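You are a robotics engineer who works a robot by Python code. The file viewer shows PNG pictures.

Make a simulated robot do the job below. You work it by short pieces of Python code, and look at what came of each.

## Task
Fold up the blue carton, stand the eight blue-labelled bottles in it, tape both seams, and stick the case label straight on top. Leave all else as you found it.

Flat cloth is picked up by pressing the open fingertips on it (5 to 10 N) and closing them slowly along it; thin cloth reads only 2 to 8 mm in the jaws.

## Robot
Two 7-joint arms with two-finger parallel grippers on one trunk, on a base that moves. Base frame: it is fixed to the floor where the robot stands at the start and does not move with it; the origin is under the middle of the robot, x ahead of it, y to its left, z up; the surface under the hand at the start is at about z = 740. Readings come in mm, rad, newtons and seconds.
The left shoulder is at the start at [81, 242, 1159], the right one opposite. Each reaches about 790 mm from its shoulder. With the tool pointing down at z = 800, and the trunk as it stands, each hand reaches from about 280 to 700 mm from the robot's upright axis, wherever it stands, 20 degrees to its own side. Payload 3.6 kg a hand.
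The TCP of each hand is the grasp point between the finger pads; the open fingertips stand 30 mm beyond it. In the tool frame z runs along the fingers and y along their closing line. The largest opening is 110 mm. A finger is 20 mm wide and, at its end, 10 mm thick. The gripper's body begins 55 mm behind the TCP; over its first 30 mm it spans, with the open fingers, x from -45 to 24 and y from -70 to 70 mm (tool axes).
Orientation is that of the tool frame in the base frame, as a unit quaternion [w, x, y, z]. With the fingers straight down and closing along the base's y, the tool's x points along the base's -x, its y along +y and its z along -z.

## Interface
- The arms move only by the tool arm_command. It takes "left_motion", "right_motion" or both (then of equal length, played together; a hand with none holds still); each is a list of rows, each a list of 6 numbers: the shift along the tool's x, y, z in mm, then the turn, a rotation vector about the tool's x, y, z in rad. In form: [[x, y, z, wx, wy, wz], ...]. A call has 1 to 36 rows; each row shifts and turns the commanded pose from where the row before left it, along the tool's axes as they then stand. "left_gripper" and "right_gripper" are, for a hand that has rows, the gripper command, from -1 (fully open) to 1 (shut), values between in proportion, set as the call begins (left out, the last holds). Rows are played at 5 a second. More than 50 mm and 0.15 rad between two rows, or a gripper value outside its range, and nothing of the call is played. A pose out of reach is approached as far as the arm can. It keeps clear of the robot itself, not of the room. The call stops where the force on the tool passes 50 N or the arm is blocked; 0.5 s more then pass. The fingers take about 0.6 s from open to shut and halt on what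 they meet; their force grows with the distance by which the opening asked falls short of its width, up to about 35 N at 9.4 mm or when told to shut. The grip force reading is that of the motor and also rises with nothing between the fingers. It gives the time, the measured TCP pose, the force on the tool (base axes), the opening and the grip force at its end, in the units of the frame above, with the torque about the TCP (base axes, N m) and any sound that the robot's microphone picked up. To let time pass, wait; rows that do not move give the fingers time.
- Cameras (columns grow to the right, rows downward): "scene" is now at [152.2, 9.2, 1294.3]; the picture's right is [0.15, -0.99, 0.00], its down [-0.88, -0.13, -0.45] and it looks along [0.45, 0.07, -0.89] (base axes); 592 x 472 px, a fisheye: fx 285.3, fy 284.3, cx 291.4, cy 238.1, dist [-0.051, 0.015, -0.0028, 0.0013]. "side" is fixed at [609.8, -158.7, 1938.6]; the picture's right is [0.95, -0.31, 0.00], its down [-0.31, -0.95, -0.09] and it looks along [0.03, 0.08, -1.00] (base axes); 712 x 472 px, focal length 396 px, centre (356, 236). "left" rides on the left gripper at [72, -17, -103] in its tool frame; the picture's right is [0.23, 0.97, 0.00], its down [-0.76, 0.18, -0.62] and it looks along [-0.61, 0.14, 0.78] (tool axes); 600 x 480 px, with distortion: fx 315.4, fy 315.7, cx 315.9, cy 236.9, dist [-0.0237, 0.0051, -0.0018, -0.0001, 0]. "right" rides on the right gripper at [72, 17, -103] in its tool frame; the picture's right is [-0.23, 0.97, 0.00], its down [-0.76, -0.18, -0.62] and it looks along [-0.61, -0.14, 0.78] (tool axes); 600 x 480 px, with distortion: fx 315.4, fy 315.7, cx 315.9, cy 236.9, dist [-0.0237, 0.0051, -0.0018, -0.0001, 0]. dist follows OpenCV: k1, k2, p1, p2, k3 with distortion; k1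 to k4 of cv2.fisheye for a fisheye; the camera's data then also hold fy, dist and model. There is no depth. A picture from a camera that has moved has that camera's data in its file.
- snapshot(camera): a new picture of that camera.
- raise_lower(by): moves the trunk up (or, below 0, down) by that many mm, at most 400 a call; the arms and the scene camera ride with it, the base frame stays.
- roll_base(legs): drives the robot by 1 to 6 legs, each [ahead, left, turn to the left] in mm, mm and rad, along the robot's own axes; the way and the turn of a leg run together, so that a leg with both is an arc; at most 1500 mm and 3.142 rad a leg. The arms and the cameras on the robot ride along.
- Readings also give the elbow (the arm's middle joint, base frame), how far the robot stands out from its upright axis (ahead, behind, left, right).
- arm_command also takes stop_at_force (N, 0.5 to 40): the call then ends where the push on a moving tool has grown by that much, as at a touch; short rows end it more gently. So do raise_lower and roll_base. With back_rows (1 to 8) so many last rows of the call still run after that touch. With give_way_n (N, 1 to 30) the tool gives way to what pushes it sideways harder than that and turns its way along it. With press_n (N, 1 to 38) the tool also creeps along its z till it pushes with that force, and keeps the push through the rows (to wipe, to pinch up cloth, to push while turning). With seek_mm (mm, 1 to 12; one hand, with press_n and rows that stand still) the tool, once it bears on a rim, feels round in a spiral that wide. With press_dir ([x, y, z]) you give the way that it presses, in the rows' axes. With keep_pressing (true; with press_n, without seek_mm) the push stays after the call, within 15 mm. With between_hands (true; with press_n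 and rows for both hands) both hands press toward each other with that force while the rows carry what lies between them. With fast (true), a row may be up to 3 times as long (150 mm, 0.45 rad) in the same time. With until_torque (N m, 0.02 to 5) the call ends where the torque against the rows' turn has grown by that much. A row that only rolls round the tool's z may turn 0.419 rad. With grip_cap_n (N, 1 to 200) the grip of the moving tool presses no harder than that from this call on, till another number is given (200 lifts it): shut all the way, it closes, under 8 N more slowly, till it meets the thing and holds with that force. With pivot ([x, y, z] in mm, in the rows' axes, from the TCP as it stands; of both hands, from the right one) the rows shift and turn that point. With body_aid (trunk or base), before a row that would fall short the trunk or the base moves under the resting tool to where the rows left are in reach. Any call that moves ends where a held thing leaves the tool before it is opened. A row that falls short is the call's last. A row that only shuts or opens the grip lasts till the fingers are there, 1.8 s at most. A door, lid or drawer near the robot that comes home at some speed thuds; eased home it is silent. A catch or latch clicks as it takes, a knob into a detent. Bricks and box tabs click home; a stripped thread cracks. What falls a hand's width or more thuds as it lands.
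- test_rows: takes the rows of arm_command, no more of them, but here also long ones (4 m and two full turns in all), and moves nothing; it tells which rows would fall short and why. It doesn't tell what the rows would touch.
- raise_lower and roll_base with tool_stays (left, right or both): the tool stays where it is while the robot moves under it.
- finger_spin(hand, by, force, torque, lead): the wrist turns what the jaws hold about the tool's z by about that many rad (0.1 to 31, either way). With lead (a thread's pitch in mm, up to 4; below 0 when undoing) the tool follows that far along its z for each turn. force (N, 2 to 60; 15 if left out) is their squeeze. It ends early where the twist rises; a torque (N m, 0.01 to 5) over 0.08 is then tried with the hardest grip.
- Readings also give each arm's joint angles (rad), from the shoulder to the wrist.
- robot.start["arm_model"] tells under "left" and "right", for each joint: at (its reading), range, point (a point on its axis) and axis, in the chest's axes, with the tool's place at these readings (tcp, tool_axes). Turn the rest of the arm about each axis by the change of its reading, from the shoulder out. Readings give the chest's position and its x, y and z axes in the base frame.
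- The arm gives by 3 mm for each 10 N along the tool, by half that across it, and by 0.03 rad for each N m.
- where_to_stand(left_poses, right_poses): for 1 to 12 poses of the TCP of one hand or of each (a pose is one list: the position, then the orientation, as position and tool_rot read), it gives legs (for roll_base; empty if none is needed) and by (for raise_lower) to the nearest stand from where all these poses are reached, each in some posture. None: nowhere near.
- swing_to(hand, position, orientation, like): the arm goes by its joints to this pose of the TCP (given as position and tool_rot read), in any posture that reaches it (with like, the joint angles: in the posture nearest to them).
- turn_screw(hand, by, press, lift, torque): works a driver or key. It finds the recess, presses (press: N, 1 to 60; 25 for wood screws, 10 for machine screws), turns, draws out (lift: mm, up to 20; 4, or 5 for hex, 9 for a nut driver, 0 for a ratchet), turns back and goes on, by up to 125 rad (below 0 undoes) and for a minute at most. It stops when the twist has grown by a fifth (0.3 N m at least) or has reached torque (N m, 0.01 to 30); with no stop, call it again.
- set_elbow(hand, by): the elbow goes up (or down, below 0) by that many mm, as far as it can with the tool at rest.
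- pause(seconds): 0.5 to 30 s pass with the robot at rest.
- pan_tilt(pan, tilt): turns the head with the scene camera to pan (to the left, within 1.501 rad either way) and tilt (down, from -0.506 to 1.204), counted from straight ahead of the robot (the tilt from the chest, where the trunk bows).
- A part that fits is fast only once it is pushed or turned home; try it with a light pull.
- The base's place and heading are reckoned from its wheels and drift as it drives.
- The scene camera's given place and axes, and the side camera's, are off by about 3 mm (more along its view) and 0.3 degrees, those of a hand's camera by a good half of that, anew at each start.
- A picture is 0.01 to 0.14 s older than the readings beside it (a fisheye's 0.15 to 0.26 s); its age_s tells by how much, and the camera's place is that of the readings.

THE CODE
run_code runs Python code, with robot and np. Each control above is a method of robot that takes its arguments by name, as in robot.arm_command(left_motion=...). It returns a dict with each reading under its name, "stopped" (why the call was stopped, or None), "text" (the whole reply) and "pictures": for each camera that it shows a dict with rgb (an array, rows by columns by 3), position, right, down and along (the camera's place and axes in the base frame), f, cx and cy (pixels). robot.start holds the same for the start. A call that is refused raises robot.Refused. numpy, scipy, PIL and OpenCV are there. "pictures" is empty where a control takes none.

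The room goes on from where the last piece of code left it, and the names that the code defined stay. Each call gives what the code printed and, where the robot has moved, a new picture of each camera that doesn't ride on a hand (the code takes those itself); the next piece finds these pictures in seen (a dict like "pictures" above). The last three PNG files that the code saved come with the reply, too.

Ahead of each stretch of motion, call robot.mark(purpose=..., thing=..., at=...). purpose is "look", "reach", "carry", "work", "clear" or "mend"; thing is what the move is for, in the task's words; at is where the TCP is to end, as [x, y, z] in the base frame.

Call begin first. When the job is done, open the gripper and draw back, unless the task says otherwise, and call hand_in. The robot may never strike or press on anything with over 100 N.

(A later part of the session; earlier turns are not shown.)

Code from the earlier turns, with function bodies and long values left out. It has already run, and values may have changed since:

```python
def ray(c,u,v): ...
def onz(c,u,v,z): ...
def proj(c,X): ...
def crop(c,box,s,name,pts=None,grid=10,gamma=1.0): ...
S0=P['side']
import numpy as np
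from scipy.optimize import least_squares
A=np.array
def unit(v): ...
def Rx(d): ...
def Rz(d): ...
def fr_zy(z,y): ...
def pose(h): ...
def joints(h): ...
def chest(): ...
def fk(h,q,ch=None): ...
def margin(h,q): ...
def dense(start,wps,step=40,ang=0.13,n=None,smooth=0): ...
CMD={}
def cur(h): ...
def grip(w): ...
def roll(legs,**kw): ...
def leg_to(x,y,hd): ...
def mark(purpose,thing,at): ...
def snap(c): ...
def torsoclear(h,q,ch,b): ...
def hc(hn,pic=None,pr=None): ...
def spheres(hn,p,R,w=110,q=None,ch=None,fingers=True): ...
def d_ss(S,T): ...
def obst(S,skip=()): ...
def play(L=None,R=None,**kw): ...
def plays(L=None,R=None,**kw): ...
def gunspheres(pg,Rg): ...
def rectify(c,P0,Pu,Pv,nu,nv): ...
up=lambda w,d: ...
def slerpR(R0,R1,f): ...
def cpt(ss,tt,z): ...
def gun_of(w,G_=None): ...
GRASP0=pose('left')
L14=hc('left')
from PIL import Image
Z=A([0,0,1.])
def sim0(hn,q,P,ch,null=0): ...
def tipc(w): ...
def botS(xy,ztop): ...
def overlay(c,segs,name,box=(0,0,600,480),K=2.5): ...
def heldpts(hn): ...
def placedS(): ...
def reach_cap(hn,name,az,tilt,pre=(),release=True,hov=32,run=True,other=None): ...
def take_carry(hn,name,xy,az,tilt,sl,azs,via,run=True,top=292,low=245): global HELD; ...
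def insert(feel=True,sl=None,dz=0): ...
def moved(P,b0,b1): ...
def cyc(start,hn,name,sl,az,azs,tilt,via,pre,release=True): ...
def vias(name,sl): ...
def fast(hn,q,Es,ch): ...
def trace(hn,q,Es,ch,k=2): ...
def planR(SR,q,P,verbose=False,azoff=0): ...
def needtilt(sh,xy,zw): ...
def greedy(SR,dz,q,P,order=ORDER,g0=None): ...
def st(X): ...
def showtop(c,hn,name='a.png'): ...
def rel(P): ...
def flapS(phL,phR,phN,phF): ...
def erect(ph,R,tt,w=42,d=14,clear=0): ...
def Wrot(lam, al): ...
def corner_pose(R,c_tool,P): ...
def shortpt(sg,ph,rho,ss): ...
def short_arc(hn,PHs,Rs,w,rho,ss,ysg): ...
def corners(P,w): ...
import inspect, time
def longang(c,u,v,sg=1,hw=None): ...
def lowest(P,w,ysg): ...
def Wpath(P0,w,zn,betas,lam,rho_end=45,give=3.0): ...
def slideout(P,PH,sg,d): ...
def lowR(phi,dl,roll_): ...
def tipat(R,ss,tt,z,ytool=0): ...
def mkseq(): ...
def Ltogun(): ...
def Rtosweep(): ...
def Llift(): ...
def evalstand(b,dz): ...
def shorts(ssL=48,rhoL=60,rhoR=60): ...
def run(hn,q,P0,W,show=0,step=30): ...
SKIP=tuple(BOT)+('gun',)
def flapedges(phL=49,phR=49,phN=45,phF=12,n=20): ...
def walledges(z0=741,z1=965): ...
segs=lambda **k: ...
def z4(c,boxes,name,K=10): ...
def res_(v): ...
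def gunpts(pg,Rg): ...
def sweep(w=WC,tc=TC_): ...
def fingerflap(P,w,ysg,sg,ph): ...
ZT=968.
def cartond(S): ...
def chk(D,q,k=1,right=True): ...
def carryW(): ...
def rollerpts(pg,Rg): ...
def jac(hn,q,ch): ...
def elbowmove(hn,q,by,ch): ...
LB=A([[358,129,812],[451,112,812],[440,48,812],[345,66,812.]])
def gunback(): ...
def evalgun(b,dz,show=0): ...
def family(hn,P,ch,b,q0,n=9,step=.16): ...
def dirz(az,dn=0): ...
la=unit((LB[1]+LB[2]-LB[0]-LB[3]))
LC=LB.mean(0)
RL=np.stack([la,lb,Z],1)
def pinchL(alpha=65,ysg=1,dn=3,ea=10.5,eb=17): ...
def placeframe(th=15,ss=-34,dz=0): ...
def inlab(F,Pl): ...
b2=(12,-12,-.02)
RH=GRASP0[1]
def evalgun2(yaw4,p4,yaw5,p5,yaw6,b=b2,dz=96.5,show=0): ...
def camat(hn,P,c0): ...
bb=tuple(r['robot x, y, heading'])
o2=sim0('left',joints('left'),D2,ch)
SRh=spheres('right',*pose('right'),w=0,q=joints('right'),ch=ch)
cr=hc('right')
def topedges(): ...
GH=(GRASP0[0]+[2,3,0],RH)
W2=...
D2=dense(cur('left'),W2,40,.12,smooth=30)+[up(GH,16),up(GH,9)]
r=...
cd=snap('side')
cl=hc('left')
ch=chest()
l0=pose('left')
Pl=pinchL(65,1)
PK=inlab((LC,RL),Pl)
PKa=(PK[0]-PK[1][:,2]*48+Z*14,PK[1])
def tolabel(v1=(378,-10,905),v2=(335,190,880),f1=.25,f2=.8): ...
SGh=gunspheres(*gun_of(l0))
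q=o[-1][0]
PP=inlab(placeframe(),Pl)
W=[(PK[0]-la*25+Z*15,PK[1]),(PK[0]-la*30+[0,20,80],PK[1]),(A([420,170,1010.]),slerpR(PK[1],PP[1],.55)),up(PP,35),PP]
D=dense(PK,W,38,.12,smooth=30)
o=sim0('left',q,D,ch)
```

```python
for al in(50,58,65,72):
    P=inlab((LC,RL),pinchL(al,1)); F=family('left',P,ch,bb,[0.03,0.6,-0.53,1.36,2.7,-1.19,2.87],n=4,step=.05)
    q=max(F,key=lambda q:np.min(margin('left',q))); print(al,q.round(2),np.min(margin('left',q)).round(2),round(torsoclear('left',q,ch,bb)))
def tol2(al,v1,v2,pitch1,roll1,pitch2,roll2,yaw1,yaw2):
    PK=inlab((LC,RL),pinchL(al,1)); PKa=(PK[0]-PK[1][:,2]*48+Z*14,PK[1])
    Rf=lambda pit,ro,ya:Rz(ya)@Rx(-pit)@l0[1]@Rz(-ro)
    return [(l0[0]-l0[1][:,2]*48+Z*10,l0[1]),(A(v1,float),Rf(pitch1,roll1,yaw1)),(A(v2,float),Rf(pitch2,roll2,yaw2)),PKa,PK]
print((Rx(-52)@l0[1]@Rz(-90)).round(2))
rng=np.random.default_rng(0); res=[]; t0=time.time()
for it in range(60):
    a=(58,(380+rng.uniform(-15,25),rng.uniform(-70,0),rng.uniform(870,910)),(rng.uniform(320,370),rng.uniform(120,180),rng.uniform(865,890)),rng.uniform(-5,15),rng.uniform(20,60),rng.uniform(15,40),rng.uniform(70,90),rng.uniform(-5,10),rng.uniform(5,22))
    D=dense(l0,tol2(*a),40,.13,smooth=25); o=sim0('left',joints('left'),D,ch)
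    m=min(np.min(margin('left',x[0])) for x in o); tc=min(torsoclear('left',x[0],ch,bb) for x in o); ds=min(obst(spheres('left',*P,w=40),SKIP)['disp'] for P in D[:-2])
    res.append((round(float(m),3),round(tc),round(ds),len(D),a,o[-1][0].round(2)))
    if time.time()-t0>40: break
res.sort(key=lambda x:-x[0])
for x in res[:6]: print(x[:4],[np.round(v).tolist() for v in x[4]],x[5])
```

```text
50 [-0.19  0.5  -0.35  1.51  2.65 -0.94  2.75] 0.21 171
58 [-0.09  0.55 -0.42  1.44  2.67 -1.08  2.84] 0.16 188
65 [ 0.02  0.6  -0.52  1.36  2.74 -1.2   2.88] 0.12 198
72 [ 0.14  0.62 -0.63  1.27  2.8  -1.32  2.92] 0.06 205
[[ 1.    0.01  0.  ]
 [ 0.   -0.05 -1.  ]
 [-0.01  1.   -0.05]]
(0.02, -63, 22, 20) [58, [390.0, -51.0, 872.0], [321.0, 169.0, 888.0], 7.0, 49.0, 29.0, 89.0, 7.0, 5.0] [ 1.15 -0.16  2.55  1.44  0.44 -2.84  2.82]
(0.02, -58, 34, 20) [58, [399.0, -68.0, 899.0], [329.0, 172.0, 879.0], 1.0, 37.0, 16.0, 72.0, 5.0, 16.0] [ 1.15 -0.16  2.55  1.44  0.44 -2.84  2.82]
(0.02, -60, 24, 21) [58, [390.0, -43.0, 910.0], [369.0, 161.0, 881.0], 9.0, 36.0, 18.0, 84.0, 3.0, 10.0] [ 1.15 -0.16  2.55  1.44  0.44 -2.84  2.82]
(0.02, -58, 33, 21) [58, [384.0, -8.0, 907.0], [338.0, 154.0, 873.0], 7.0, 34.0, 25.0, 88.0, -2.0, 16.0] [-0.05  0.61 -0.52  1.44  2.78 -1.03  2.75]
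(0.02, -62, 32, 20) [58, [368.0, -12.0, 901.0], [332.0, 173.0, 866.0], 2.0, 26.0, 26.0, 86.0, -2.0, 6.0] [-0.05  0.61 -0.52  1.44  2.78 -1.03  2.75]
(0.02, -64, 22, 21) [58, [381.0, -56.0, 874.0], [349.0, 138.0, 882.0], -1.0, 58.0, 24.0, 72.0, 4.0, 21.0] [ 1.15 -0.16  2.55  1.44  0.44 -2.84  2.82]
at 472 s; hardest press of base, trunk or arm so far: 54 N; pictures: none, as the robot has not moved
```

```python
AL=62
Pl=pinchL(AL,-1); PK=inlab((LC,RL),Pl); PKa=(PK[0]-PK[1][:,2]*48+Z*14,PK[1]); PP=inlab(placeframe(),Pl)
def tolabel(v1=(380,-25,895),v2=(338,170,880),f1=.4,f2=.88):
    return [(l0[0]-l0[1][:,2]*50+Z*10,l0[1]),(A(v1,float),slerpR(l0[1],PK[1],f1)),(A(v2,float),slerpR(l0[1],PK[1],f2)),PKa]
D=dense(l0,tolabel(),38,.13,smooth=25); o=sim0('left',joints('left'),D+[PK],ch)
for i,(P,x) in enumerate(zip(D+[PK],o)):
    Sl=spheres('left',*P,w=40,q=x[0],ch=ch); Ob=obst(Sl,SKIP)
    print(i,P[0].round(),x[0].round(2),'e%.1f'%x[1],'tor',round(torsoclear('left',x[0],ch,bb)),'gun',round(d_ss(Sl,SGh)),'disp',round(Ob['disp']),'table',round(Ob['table']),fk('left',x[0],ch)[2][3].round())
q=o[-1][0]
W=[(PK[0]-la*25+Z*15,PK[1]),(PK[0]-la*20+[0,20,80],PK[1]),(A([440,170,1010.]),slerpR(PK[1],PP[1],.5)),up(PP,35),PP]
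D_=dense(PK,W,38,.12,smooth=30); o=sim0('left',q,D_,ch)
for i,(P,x) in enumerate(zip(D_,o)):
    Sl=spheres('left',*P,w=0,q=x[0],ch=ch)
    print(i,P[0].round(),x[0].round(2),'e%.1f'%x[1],'tor',round(torsoclear('left',x[0],ch,bb)),'cart',round(cartond(Sl)),fk('left',x[0],ch)[2][3].round())
```

```text
0 [ 387. -141.  810.] [ 0.59  0.03 -1.07  1.36  1.13 -1.25  2.89] e0.0 tor 76 gun 6 disp 85 table 41 [231. 211. 988.]
1 [ 386. -123.  834.] [ 0.58  0.11 -1.06  1.51  1.14 -1.3   2.93] e0.0 tor 86 gun 24 disp 82 table 64 [231. 235. 987.]
2 [ 385. -103.  847.] [ 0.55  0.2  -1.06  1.65  1.08 -1.26  2.87] e0.0 tor 88 gun 32 disp 75 table 75 [222. 263. 984.]
3 [384. -83. 859.] [ 0.52  0.29 -1.05  1.76  1.03 -1.19  2.79] e0.0 tor 92 gun 43 disp 69 table 85 [213. 291. 984.]
4 [383. -64. 871.] [ 0.49  0.37 -1.04  1.86  0.99 -1.11  2.69] e0.0 tor 92 gun 52 disp 69 table 96 [202. 317. 986.]
5 [381. -44. 883.] [ 0.46  0.46 -1.03  1.94  0.95 -1.01  2.58] e0.0 tor 96 gun 66 disp 74 table 107 [192. 343. 990.]
6 [379. -22. 893.] [ 0.43  0.55 -1.02  2.    0.92 -0.89  2.45] e0.0 tor 100 gun 81 disp 69 table 115 [180. 370. 998.]
7 [373.   6. 893.] [ 0.39  0.67 -1.02  2.04  0.91 -0.7   2.26] e0.0 tor 109 gun 96 disp 52 table 115 [ 165.  403. 1012.]
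8 [367.  37. 890.] [ 0.37  0.8  -1.05  2.05  0.93 -0.46  2.04] e0.1 tor 124 gun 116 disp 38 table 112 [ 154.  434. 1033.]
9 [360.  67. 888.] [ 0.44  0.93 -1.2   2.03  1.   -0.17  1.77] e0.0 tor 144 gun 138 disp 37 table 110 [ 157.  463. 1065.]
10 [354.  97. 886.] [ 0.75  1.04 -1.63  1.99  0.97  0.21  1.61] e0.0 tor 168 gun 162 disp 38 table 108 [ 186.  482. 1110.]
11 [347. 128. 883.] [ 0.88  1.09 -1.85  1.93  0.73  0.48  1.63] e0.0 tor 195 gun 188 disp 42 table 107 [ 192.  490. 1131.]
12 [341. 157. 880.] [ 0.9   1.12 -1.91  1.85  0.52  0.7   1.6 ] e0.1 tor 222 gun 213 disp 47 table 105 [ 186.  496. 1138.]
13 [339. 176. 861.] [ 0.85  1.08 -1.92  1.69  0.37  0.93  1.52] e0.0 tor 244 gun 224 disp 40 table 86 [ 188.  489. 1124.]
14 [341. 186. 830.] [ 0.78  0.97 -1.9   1.45  0.24  1.16  1.4 ] e0.0 tor 264 gun 226 disp 35 table 54 [ 195.  469. 1096.]
15 [355. 140. 814.] [ 0.76  0.84 -1.88  1.4   0.31  1.09  1.4 ] e0.0 tor 237 gun 177 disp 11 table 27 [ 211.  441. 1072.]
0 [335. 147. 837.] [ 0.77  0.94 -1.88  1.55  0.33  1.03  1.38] e0.0 tor 228 cart 196 [ 198.  463. 1090.]
1 [334. 157. 870.] [ 0.82  1.04 -1.89  1.69  0.34  0.97  1.41] e0.0 tor 232 cart 197 [ 191.  483. 1115.]
2 [341. 163. 897.] [ 0.86  1.12 -1.87  1.8   0.39  0.9   1.43] e0.0 tor 232 cart 193 [ 182.  496. 1134.]
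3 [354. 165. 914.] [ 0.82  1.17 -1.8   1.9   0.57  0.79  1.35] e0.0 tor 221 cart 182 [ 171.  504. 1141.]
4 [367. 166. 929.] [ 0.76  1.2  -1.71  1.98  0.8   0.69  1.21] e0.1 tor 206 cart 166 [ 161.  509. 1145.]
5 [381. 166. 944.] [ 0.7   1.22 -1.6   2.07  1.09  0.62  0.99] e0.1 tor 190 cart 150 [ 152.  512. 1146.]
6 [394. 167. 959.] [ 0.64  1.23 -1.5   2.15  1.41  0.61  0.7 ] e0.1 tor 173 cart 135 [ 148.  513. 1145.]
7 [408. 168. 974.] [ 0.63  1.22 -1.45  2.22  1.72  0.67  0.4 ] e0.1 tor 156 cart 120 [ 148.  512. 1143.]
8 [422. 169. 990.] [ 0.65  1.2  -1.43  2.28  1.95  0.79  0.13] e0.1 tor 138 cart 107 [ 155.  508. 1140.]
9 [ 435.  169. 1004.] [ 0.69  1.16 -1.42  2.33  2.11  0.95 -0.08] e0.1 tor 122 cart 96 [ 166.  502. 1134.]
10 [ 450.  166. 1011.] [ 0.72  1.08 -1.4   2.34  2.18  1.14 -0.26] e0.1 tor 107 cart 84 [ 181.  490. 1120.]
11 [ 465.  160. 1013.] [ 0.74  0.98 -1.38  2.32  2.2   1.34 -0.4 ] e0.0 tor 95 cart 71 [ 200.  470. 1102.]
12 [ 480.  154. 1015.] [ 0.76  0.87 -1.35  2.28  2.19  1.53 -0.54] e0.0 tor 88 cart 59 [ 218.  447. 1085.]
13 [ 495.  148. 1017.] [ 0.78  0.76 -1.33  2.22  2.14  1.72 -0.66] e0.0 tor 85 cart 48 [ 236.  421. 1071.]
14 [ 510.  142. 1019.] [ 0.8   0.66 -1.3   2.14  2.08  1.89 -0.78] e0.0 tor 87 cart 40 [ 252.  394. 1060.]
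15 [ 525.  136. 1021.] [ 0.83  0.55 -1.28  2.04  2.01  2.05 -0.88] e0.0 tor 95 cart 36 [ 268.  365. 1054.]
16 [ 540.  130. 1023.] [ 0.86  0.45 -1.26  1.93  1.93  2.19 -0.98] e0.0 tor 109 cart 37 [ 283.  336. 1051.]
17 [ 553.  125. 1018.] [ 0.88  0.36 -1.25  1.8   1.84  2.31 -1.04] e0.0 tor 120 cart 31 [ 293.  307. 1050.]
18 [556. 123. 990.] [ 0.86  0.34 -1.28  1.72  1.87  2.23 -0.93] e0.0 tor 126 cart 3 [ 288.  303. 1043.]
at 472 s; hardest press of base, trunk or arm so far: 54 N; pictures: none, as the robot has not moved
```

```python
mark('clear','tape gun',list(D[1][0]))
r=play(L=[cur('left')],lg=grip(42))
CMD.clear()
mark('reach','case label',list(PKa[0]))
r=plays(L=D+[D[-1]])
cl=hc('left'); cs=snap('scene'); cd=snap('side')
Image.fromarray(cl['rgb']).resize((1200,960),Image.BICUBIC).save('b.png')
tp=tipc(42)@pose('left')[1].T+pose('left')[0]
crop(cs,(195,190,315,280),10,'a.png',pts=np.r_[LB,tp],grid=5,gamma=.8)
overlay(cl,[([LB[i]+(LB[(i+1)%4]-LB[i])*f for i in range(4) for f in np.linspace(0,1,15)],(255,0,255))],'b.png',K=2)
```

```text
t 472.8 stopped: None left_mean force: [-0.4, 0.1, -0.27] right_mean force: [0.03, 0.04, -0.03] left joints allow a turn about the tool's z of: [6.109, -0.349] hardest press of base, trunk or arm so far: 54 N stops so far: 2, the hardest at 52 N
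  left [387.2, -159.3, 778.4] F [0.0, -0.1, 0.9] T [0.02, 0.02, 0.03] open 41.7 0.1 q [ 0.59 -0.05 -1.09  1.18  1.09 -1.13  2.78]
   err left [-0.6  0.1  1.3] 0.003
test 16 rows: every row is in reach
t 476.4 stopped: None left joints allow a turn about the tool's z of: [5.236, -1.92] hardest press of base, trunk or arm so far: 54 N stops so far: 2, the hardest at 52 N
  left [340.3, 184.8, 830.2] F [-0.3, 0.2, -0.6] T [-0.02, -0.02, 0.0] open 41.7 0.1 q [ 0.74  0.98 -1.84  1.46  0.21  1.14  1.44]
   err left [-0.41 -0.94  0.12] 0.004
at 476 s; hardest press of base, trunk or arm so far: 54 N; pictures: scene, side, a.png, b.png
```

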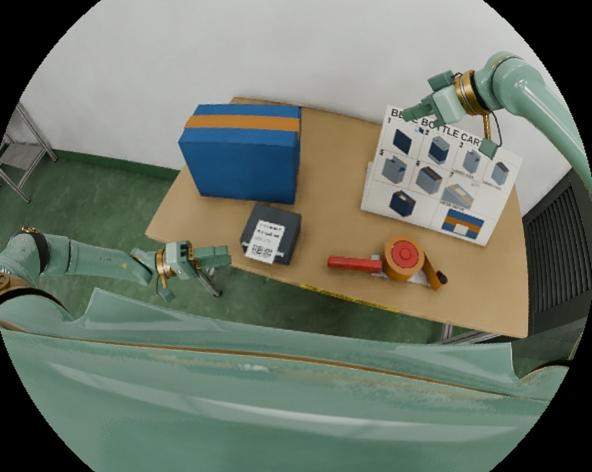

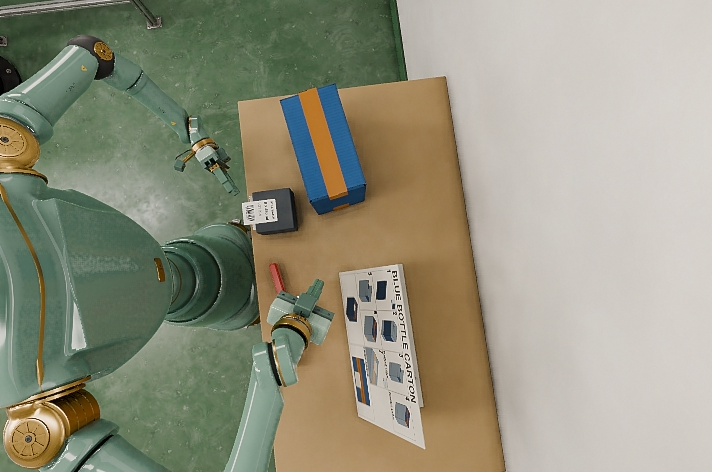

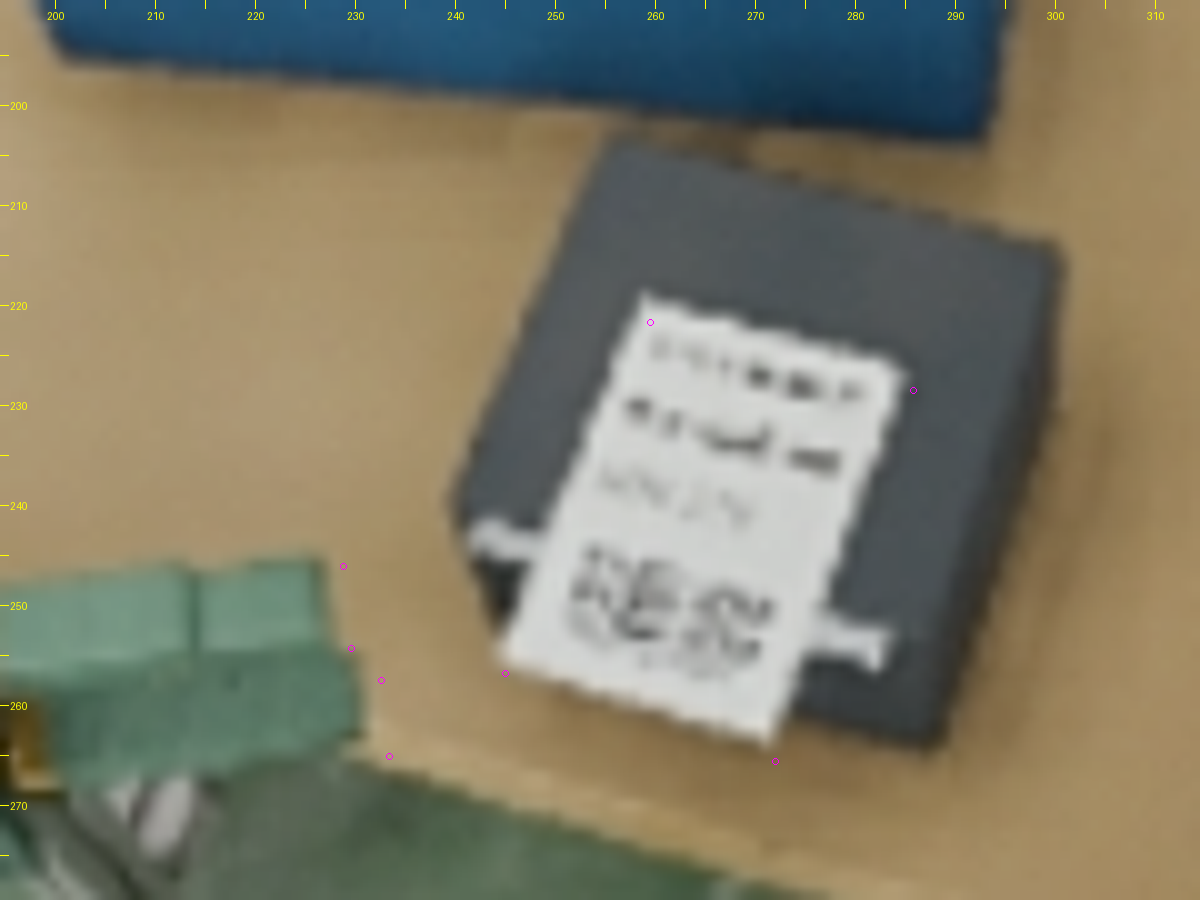

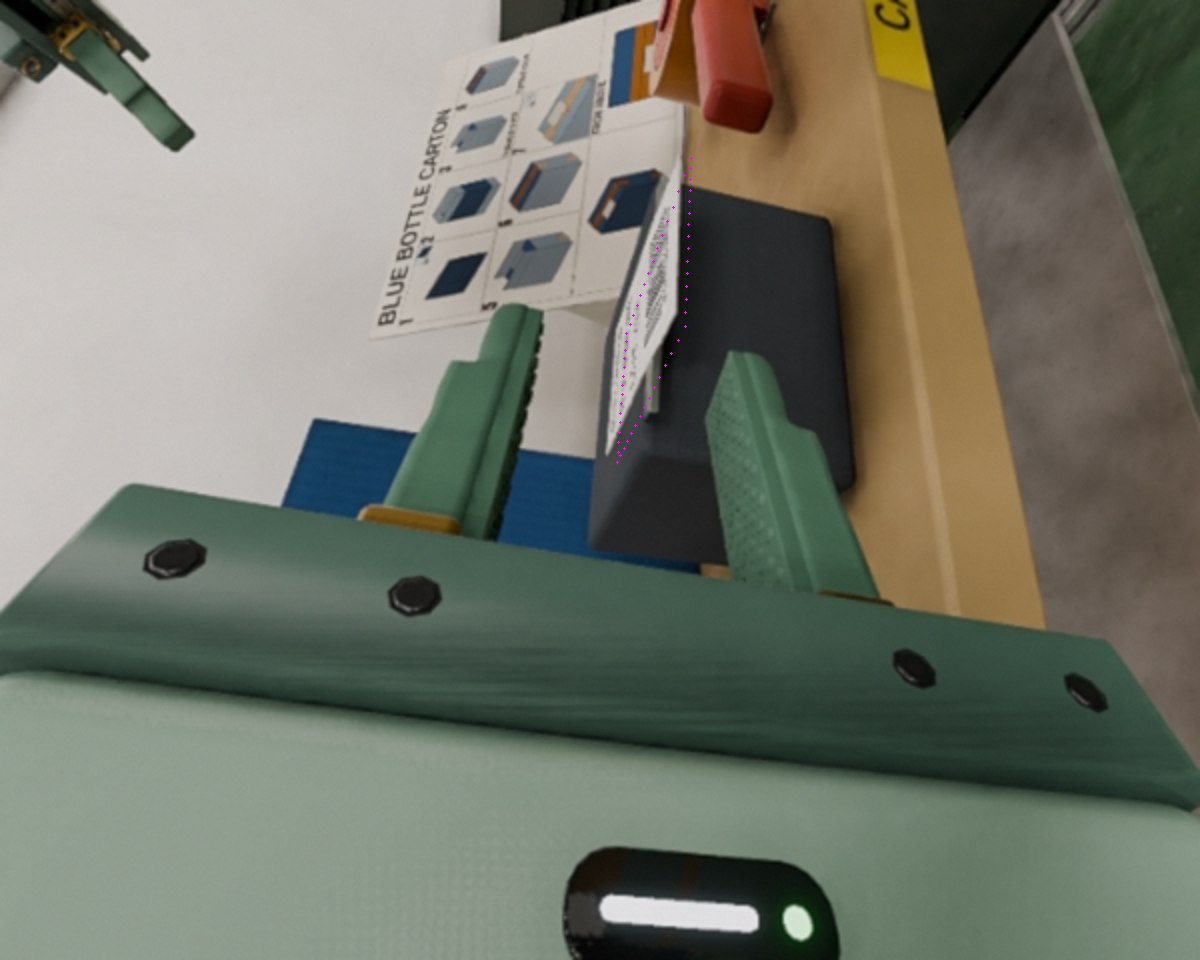

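```python
clL=cl; csL=cs
crop(cl,(280,60,370,240),7,'b.png',pts=LB,grid=5,gamma=.8)
c=rectify(cs,A([300,-30,740.]),A([245,-330,740.]),A([300,-30,700.]),900,120); Image.fromarray(c).save('c.png')
```

```text
at 476 s; hardest press of base, trunk or arm so far: 54 N; pictures: b.png, c.png
```

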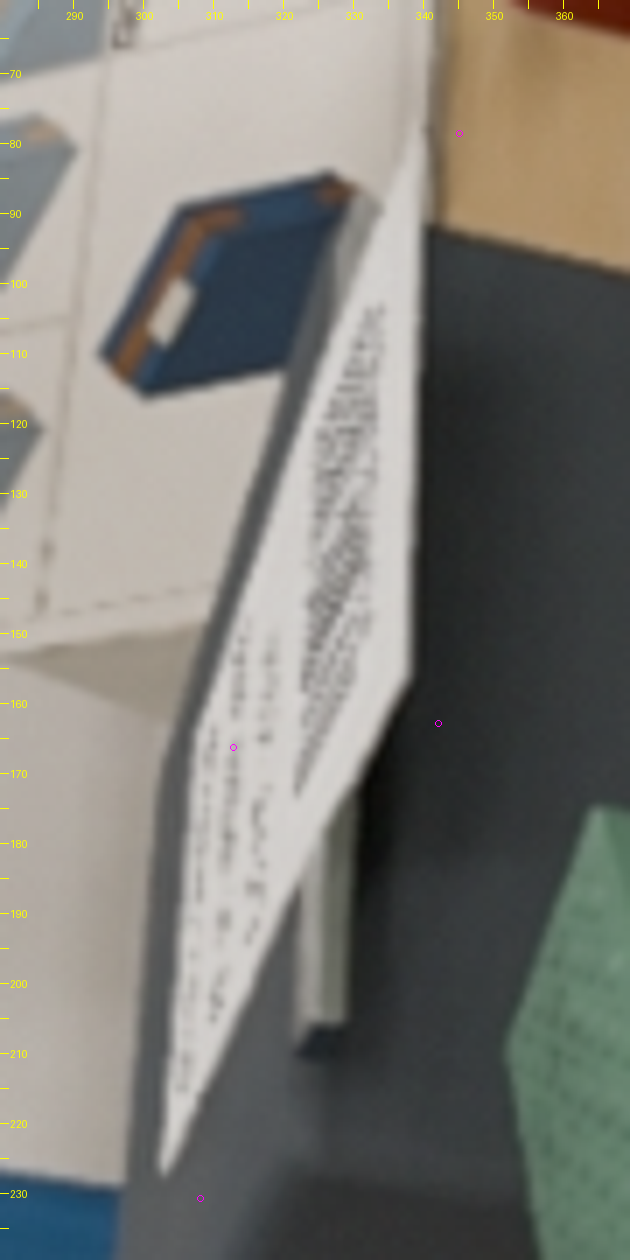

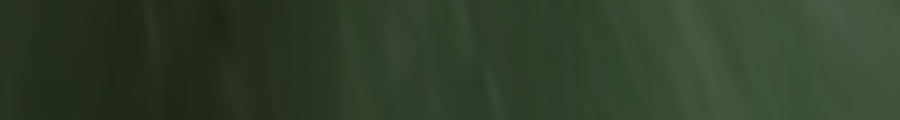

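```python
uL=A([(338.2,156.5),(302.5,228),(307,163.5),(339.7,77.5)]); uS=A([(244.0,255.2),(258.8,218.8),(285.2,226.4),(271.4,263.9)])
def labc(v):
    a=dirz(v[3]); b_=np.cross(Z,a); C=A(v[:3]); return A([C+a*i*v[4]/2+b_*j*v[5]/2 for i,j in((-1,1),(1,1),(1,-1),(-1,-1))])
def res_(v):
    X=labc(v); return np.r_[(proj(clL,X)-uL).ravel(),((proj(csL,X)+v[6:8]-uS)*1.3).ravel(),(v[6:8]-[-1.5,-.8])*1.0]
f=least_squares(res_,[*LC,-10.5,97,66,0,0]); print(f.x.round(2),f.fun.round(1)); LB2=labc(f.x); print(LB2.round(1))
LC=A(f.x[:3]); la=dirz(f.x[3]); lb=np.cross(Z,la); RL=np.stack([la,lb,Z],1); LLen,LWid=f.x[4:6]
def onpl(c,u,v,P0,n):
    o,d=ray(c,u,v); return o+d*((P0-o)@n)/(d@n)
for u,v in((325.5,206),(321.5,211)): print('bar',(RL.T@(onz(clL,u,v,LC[2]-.5)-LC)).round(1))
for u,v in((241.5,244.3),(243.5,241),(282,256.3),(283.5,252.3)): print('bar S',(RL.T@(onz(csL,u-f.x[6],v-f.x[7],LC[2]-1)-LC)).round(1))
```

```text
[399.53  85.67 815.44 -10.48  97.38  63.74  -1.98  -1.17] [-1.9  0.5  1.3 -0.2  1.9  1.4 -0.2 -1.3  0.2  0.3  0.5  0.5 -0.2 -0.3 -0.1 -0.3 -0.5 -0.4]
[[357.4 125.9 815.4]
 [453.2 108.2 815.4]
 [441.6  45.5 815.4]
 [345.9  63.2 815.4]]
bar [-25.9  50.8  -0.5]
bar [-15.4  48.8  -0.5]
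bar S [-24.6  48.   -1. ]
bar S [-15.4  46.7  -1. ]
bar S [-24.7 -48.5  -1. ]
bar S [-14.6 -48.7  -1. ]
at 476 s; hardest press of base, trunk or arm so far: 54 N; pictures: none, as the robot has not moved
```

```python
def pinchL(alpha=62,ysg=-1,dn=2.5,ea=10.5,eb=18):
    z=dirz(-alpha,dn); y=ysg*unit(Z-z*(Z@z)); R=fr_zy(z,y); tip=A([-LLen/2+ea,LWid/2-eb,-.9]); return tip-30*z,R
Pl=pinchL(AL); PK=inlab((LC,RL),Pl); CMD.clear()
Dk=dense(pose('left'),[(PK[0]-PK[1][:,2]*22+Z*2,PK[1]),PK],n=5)+[PK]
mark('reach','case label',list(PK[0]))
r=plays(L=Dk,lg=grip(26))
cl=hc('left'); cs=snap('scene')
tp=tipc(26)@pose('left')[1].T+pose('left')[0]; print(((tp-LC)@RL).round(1))
crop(cs,(215,200,305,280),12,'a.png',grid=5,gamma=.8)
overlay(cl,[([LB2[i]+(LB2[(i+1)%4]-LB2[i])*f for i in range(4) for f in np.linspace(0,1,15)],(255,0,255))],'b.png',box=(180,40,460,320),K=4)
```

```text
test 6 rows: every row is in reach
t 478.0 stopped: None left joints allow a turn about the tool's z of: [5.236, -1.92] hardest press of base, trunk or arm so far: 54 N stops so far: 2, the hardest at 52 N
  left [355.9, 135.7, 817.2] F [0.7, -0.4, -0.4] T [0.01, -0.02, -0.05] open 25.6 0.2 q [ 0.72  0.85 -1.8   1.42  0.27  1.05  1.44]
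   err left [0.43 0.86 1.35] 0.005
[[-29.   18.4  22.8]
 [-30.1  20.1 -22.1]
 [-45.7   9.5  22.9]
 [-46.9  11.2 -22. ]]
at 478 s; hardest press of base, trunk or arm so far: 54 N; pictures: scene, side, a.png, b.png
```

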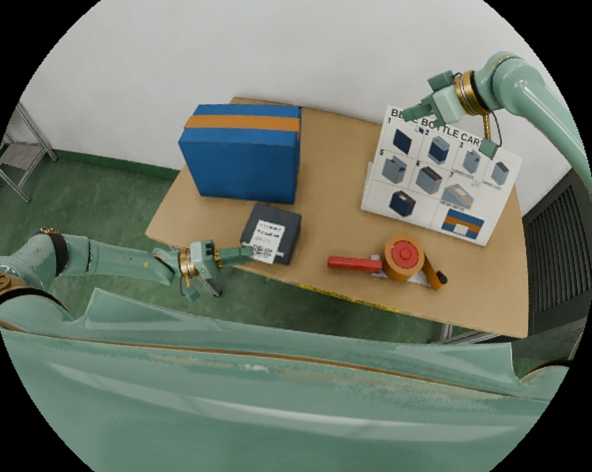

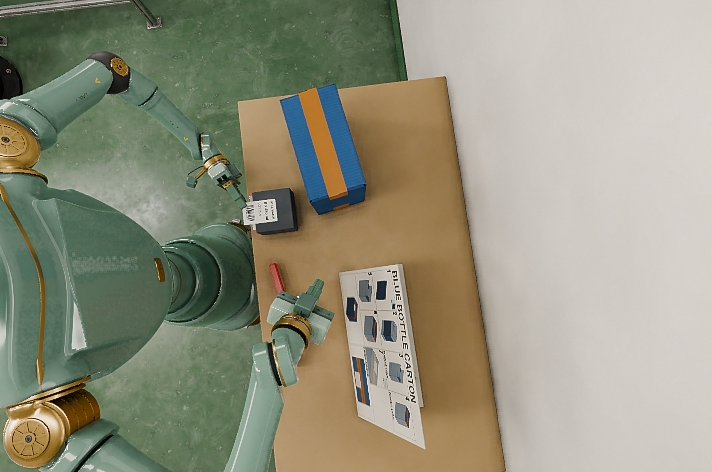

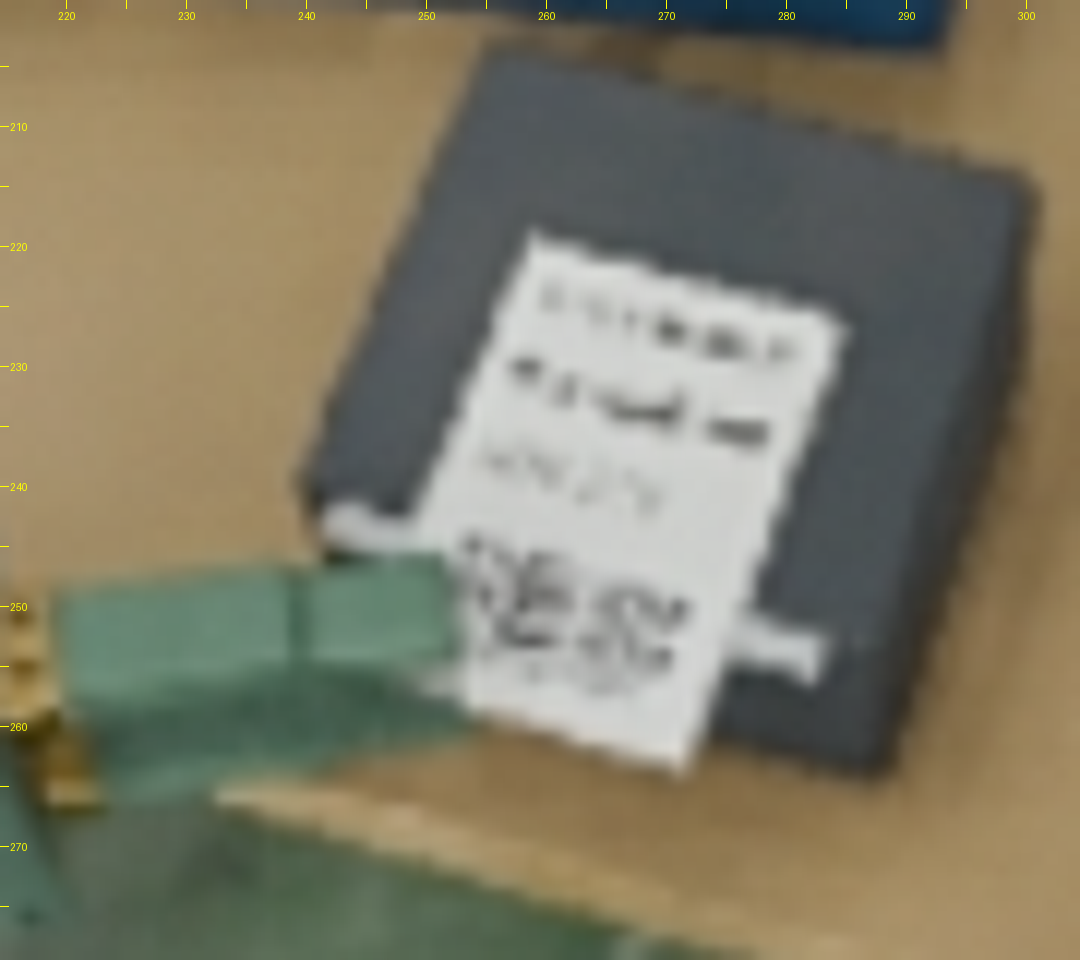

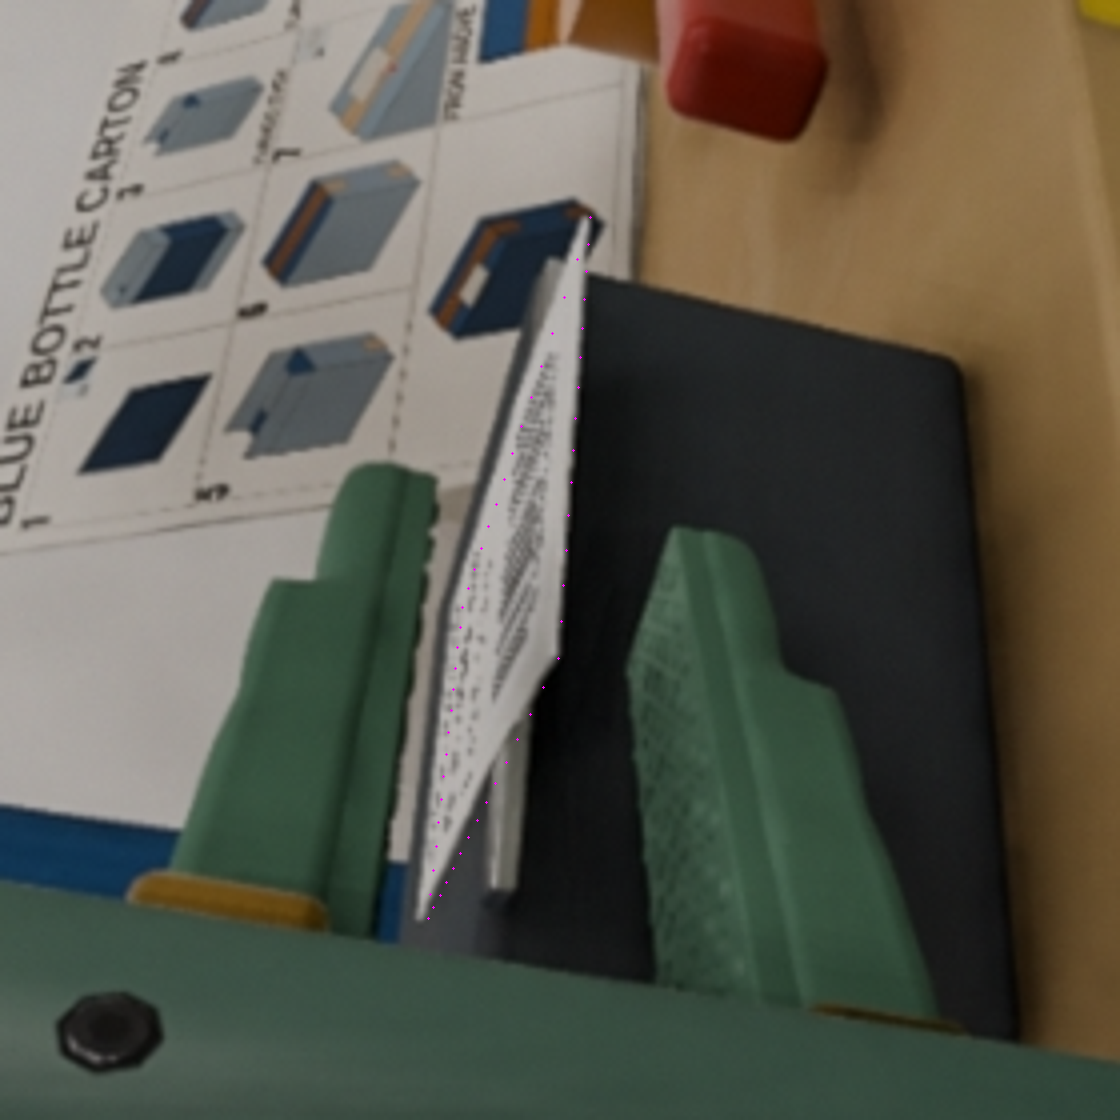

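```python
mark('reach','case label',list(PK[0]))
r=play(L=[cur('left')]*4,lg=1)
PKm=pose('left'); print(r['left_mean force'],r['left_torque'],r['left_opening'])
cl=hc('left'); cs=snap('scene')
crop(cs,(215,200,305,280),12,'a.png',grid=5,gamma=.8)
overlay(cl,[([LB2[i]+(LB2[(i+1)%4]-LB2[i])*f for i in range(4) for f in np.linspace(0,1,15)],(255,0,255))],'b.png',box=(180,40,460,320),K=4)
```

```text
t 479.1 stopped: None left_mean force: [-0.4, 0.03, 1.55] right_mean force: [0.21, 0.04, -0.01] left joints allow a turn about the tool's z of: [5.236, -1.92] hardest press of base, trunk or arm so far: 54 N stops so far: 2, the hardest at 52 N
  left [356.3, 135.5, 817.0] F [-0.3, 0.9, 2.2] T [-0.09, -0.07, 0.02] open 0.1 34.6 q [ 0.72  0.85 -1.8   1.42  0.27  1.05  1.44]
   err left [0.83 0.66 1.15] 0.002
[-0.4, 0.03, 1.55] [-0.09, -0.07, 0.02] 0.1
at 479 s; hardest press of base, trunk or arm so far: 54 N; pictures: scene, side, a.png, b.png
```

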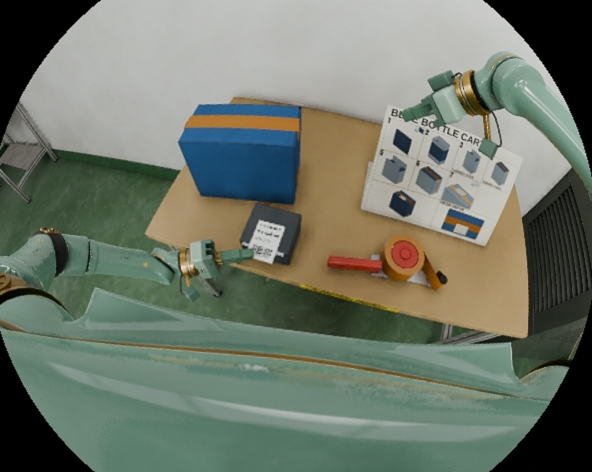

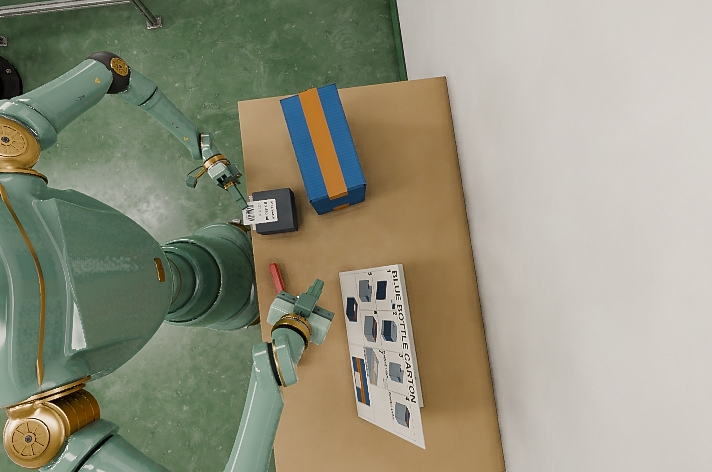

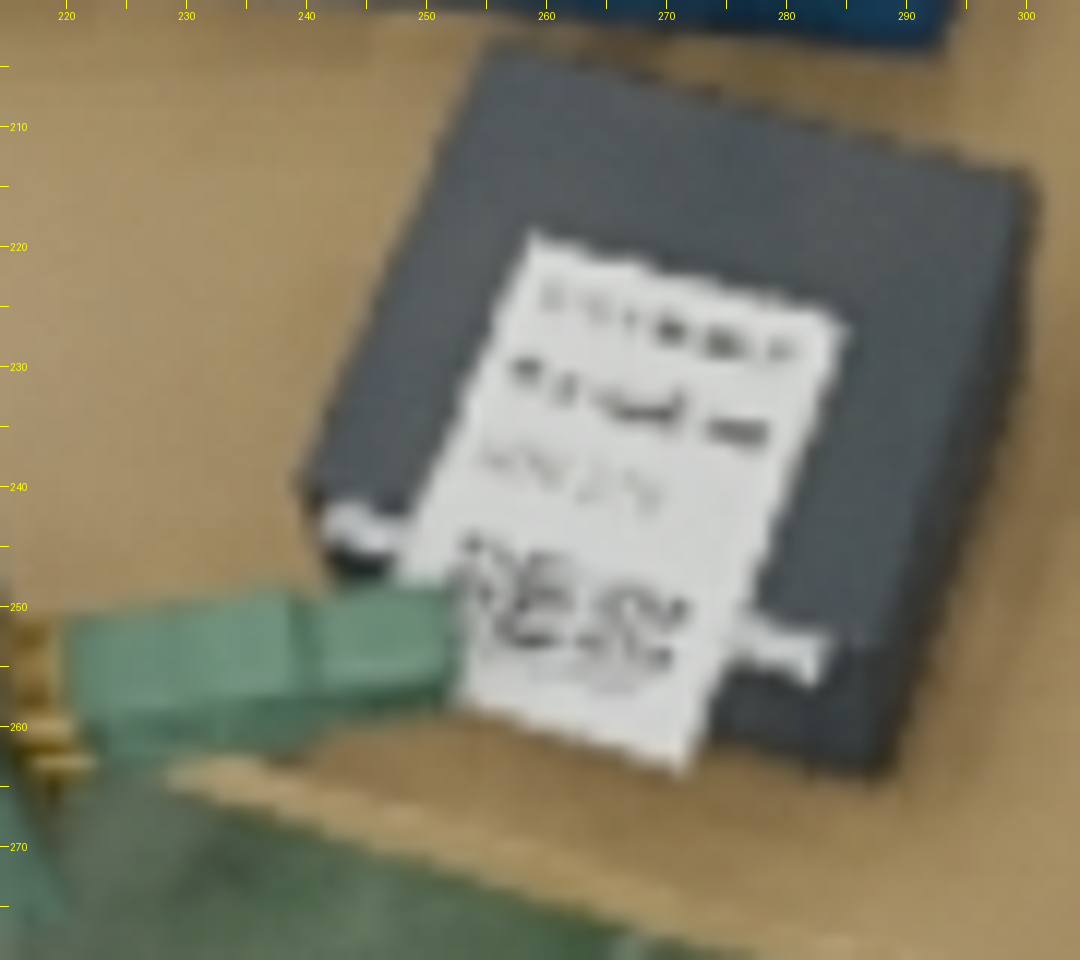

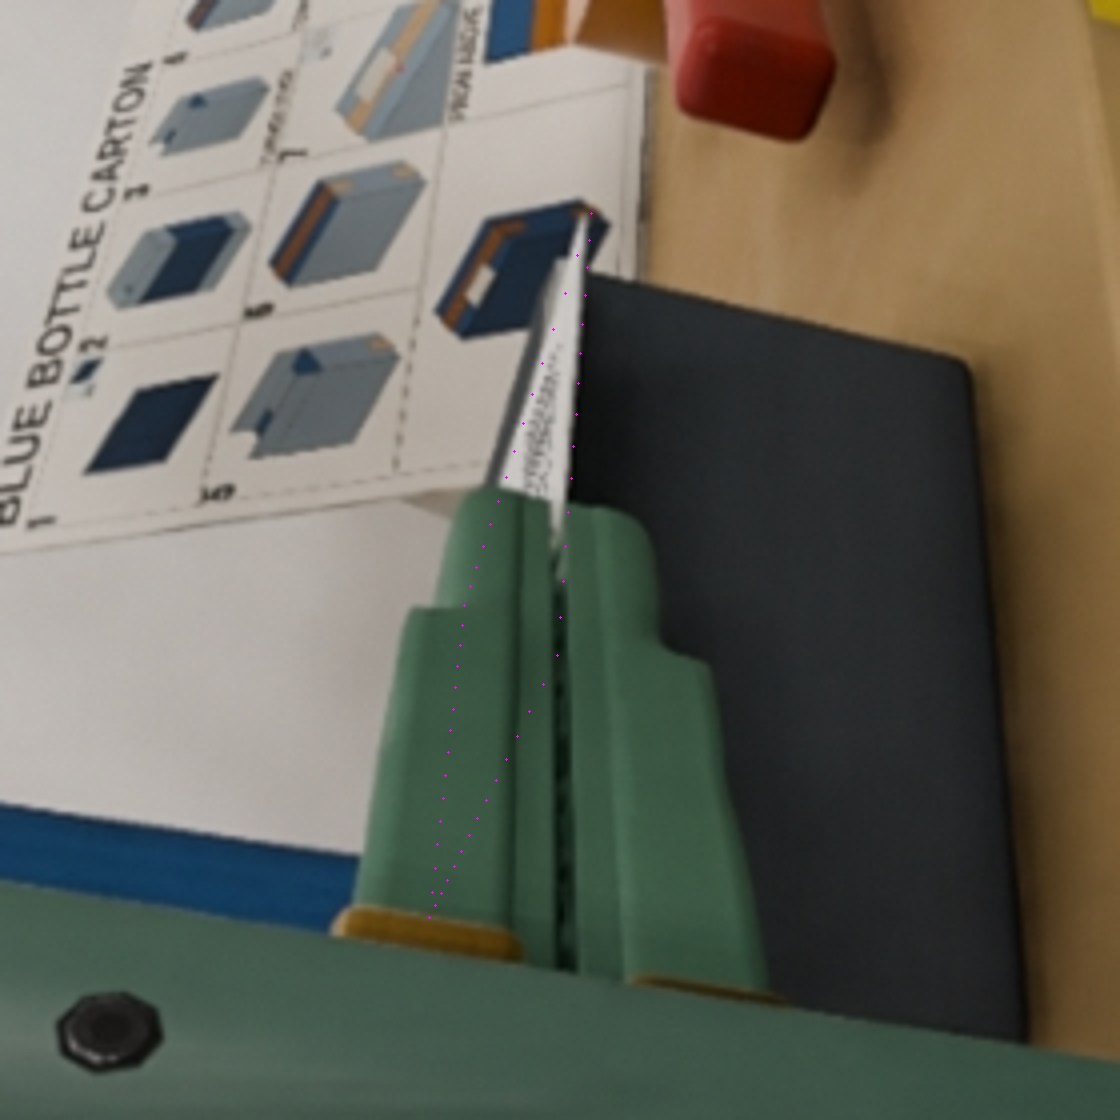

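```python
c0=cur('left'); LH=(PKm[1].T@(LC-PKm[0]),PKm[1].T@RL)   # label frame in the tool
Lw=[(c0[0]-la*d+Z*h,c0[1]) for d,h in((2,.3),(5,.8),(9,1.8),(14,3.5),(19,6),(24,10),(28,16))]
mark('work','case label: peel off',list(Lw[-1][0]))
r=plays(L=Lw,stop_at_force=12); print(r['left_force'],r['left_torque'],r['left_opening'],r.get('heard'))
cl=hc('left'); cs=snap('scene')
def labnow(P=None):
    P=P or pose('left'); C=P[0]+P[1]@LH[0]; R=P[1]@LH[1]; return A([C+R@A([i*LLen/2,j*LWid/2,0]) for i,j in((-1,1),(1,1),(1,-1),(-1,-1))])
def outline(X,n=15): return [X[i]+(X[(i+1)%4]-X[i])*f for i in range(4) for f in np.linspace(0,1,n)]
crop(cs,(205,200,305,295),11,'a.png',pts=labnow(),grid=5,gamma=.8)
overlay(cl,[(outline(labnow()),(255,0,255))],'b.png',box=(180,40,460,320),K=4)
```

```text
test 7 rows: every row is in reach
t 481.2 stopped: None left joints allow a turn about the tool's z of: [5.236, -1.92] hardest press of base, trunk or arm so far: 54 N stops so far: 2, the hardest at 52 N
  left [329.6, 141.4, 832.8] F [0.5, 0.1, 0.2] T [-0.03, 0.0, -0.01] open 0.2 35.3 q [ 0.69  0.94 -1.79  1.56  0.29  1.    1.4 ]
   err left [1.66 1.47 0.95] 0.005
[0.5, 0.1, 0.2] [-0.03, 0.0, -0.01] 0.2 None
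at 481 s; hardest press of base, trunk or arm so far: 54 N; pictures: scene, side, a.png, b.png
```

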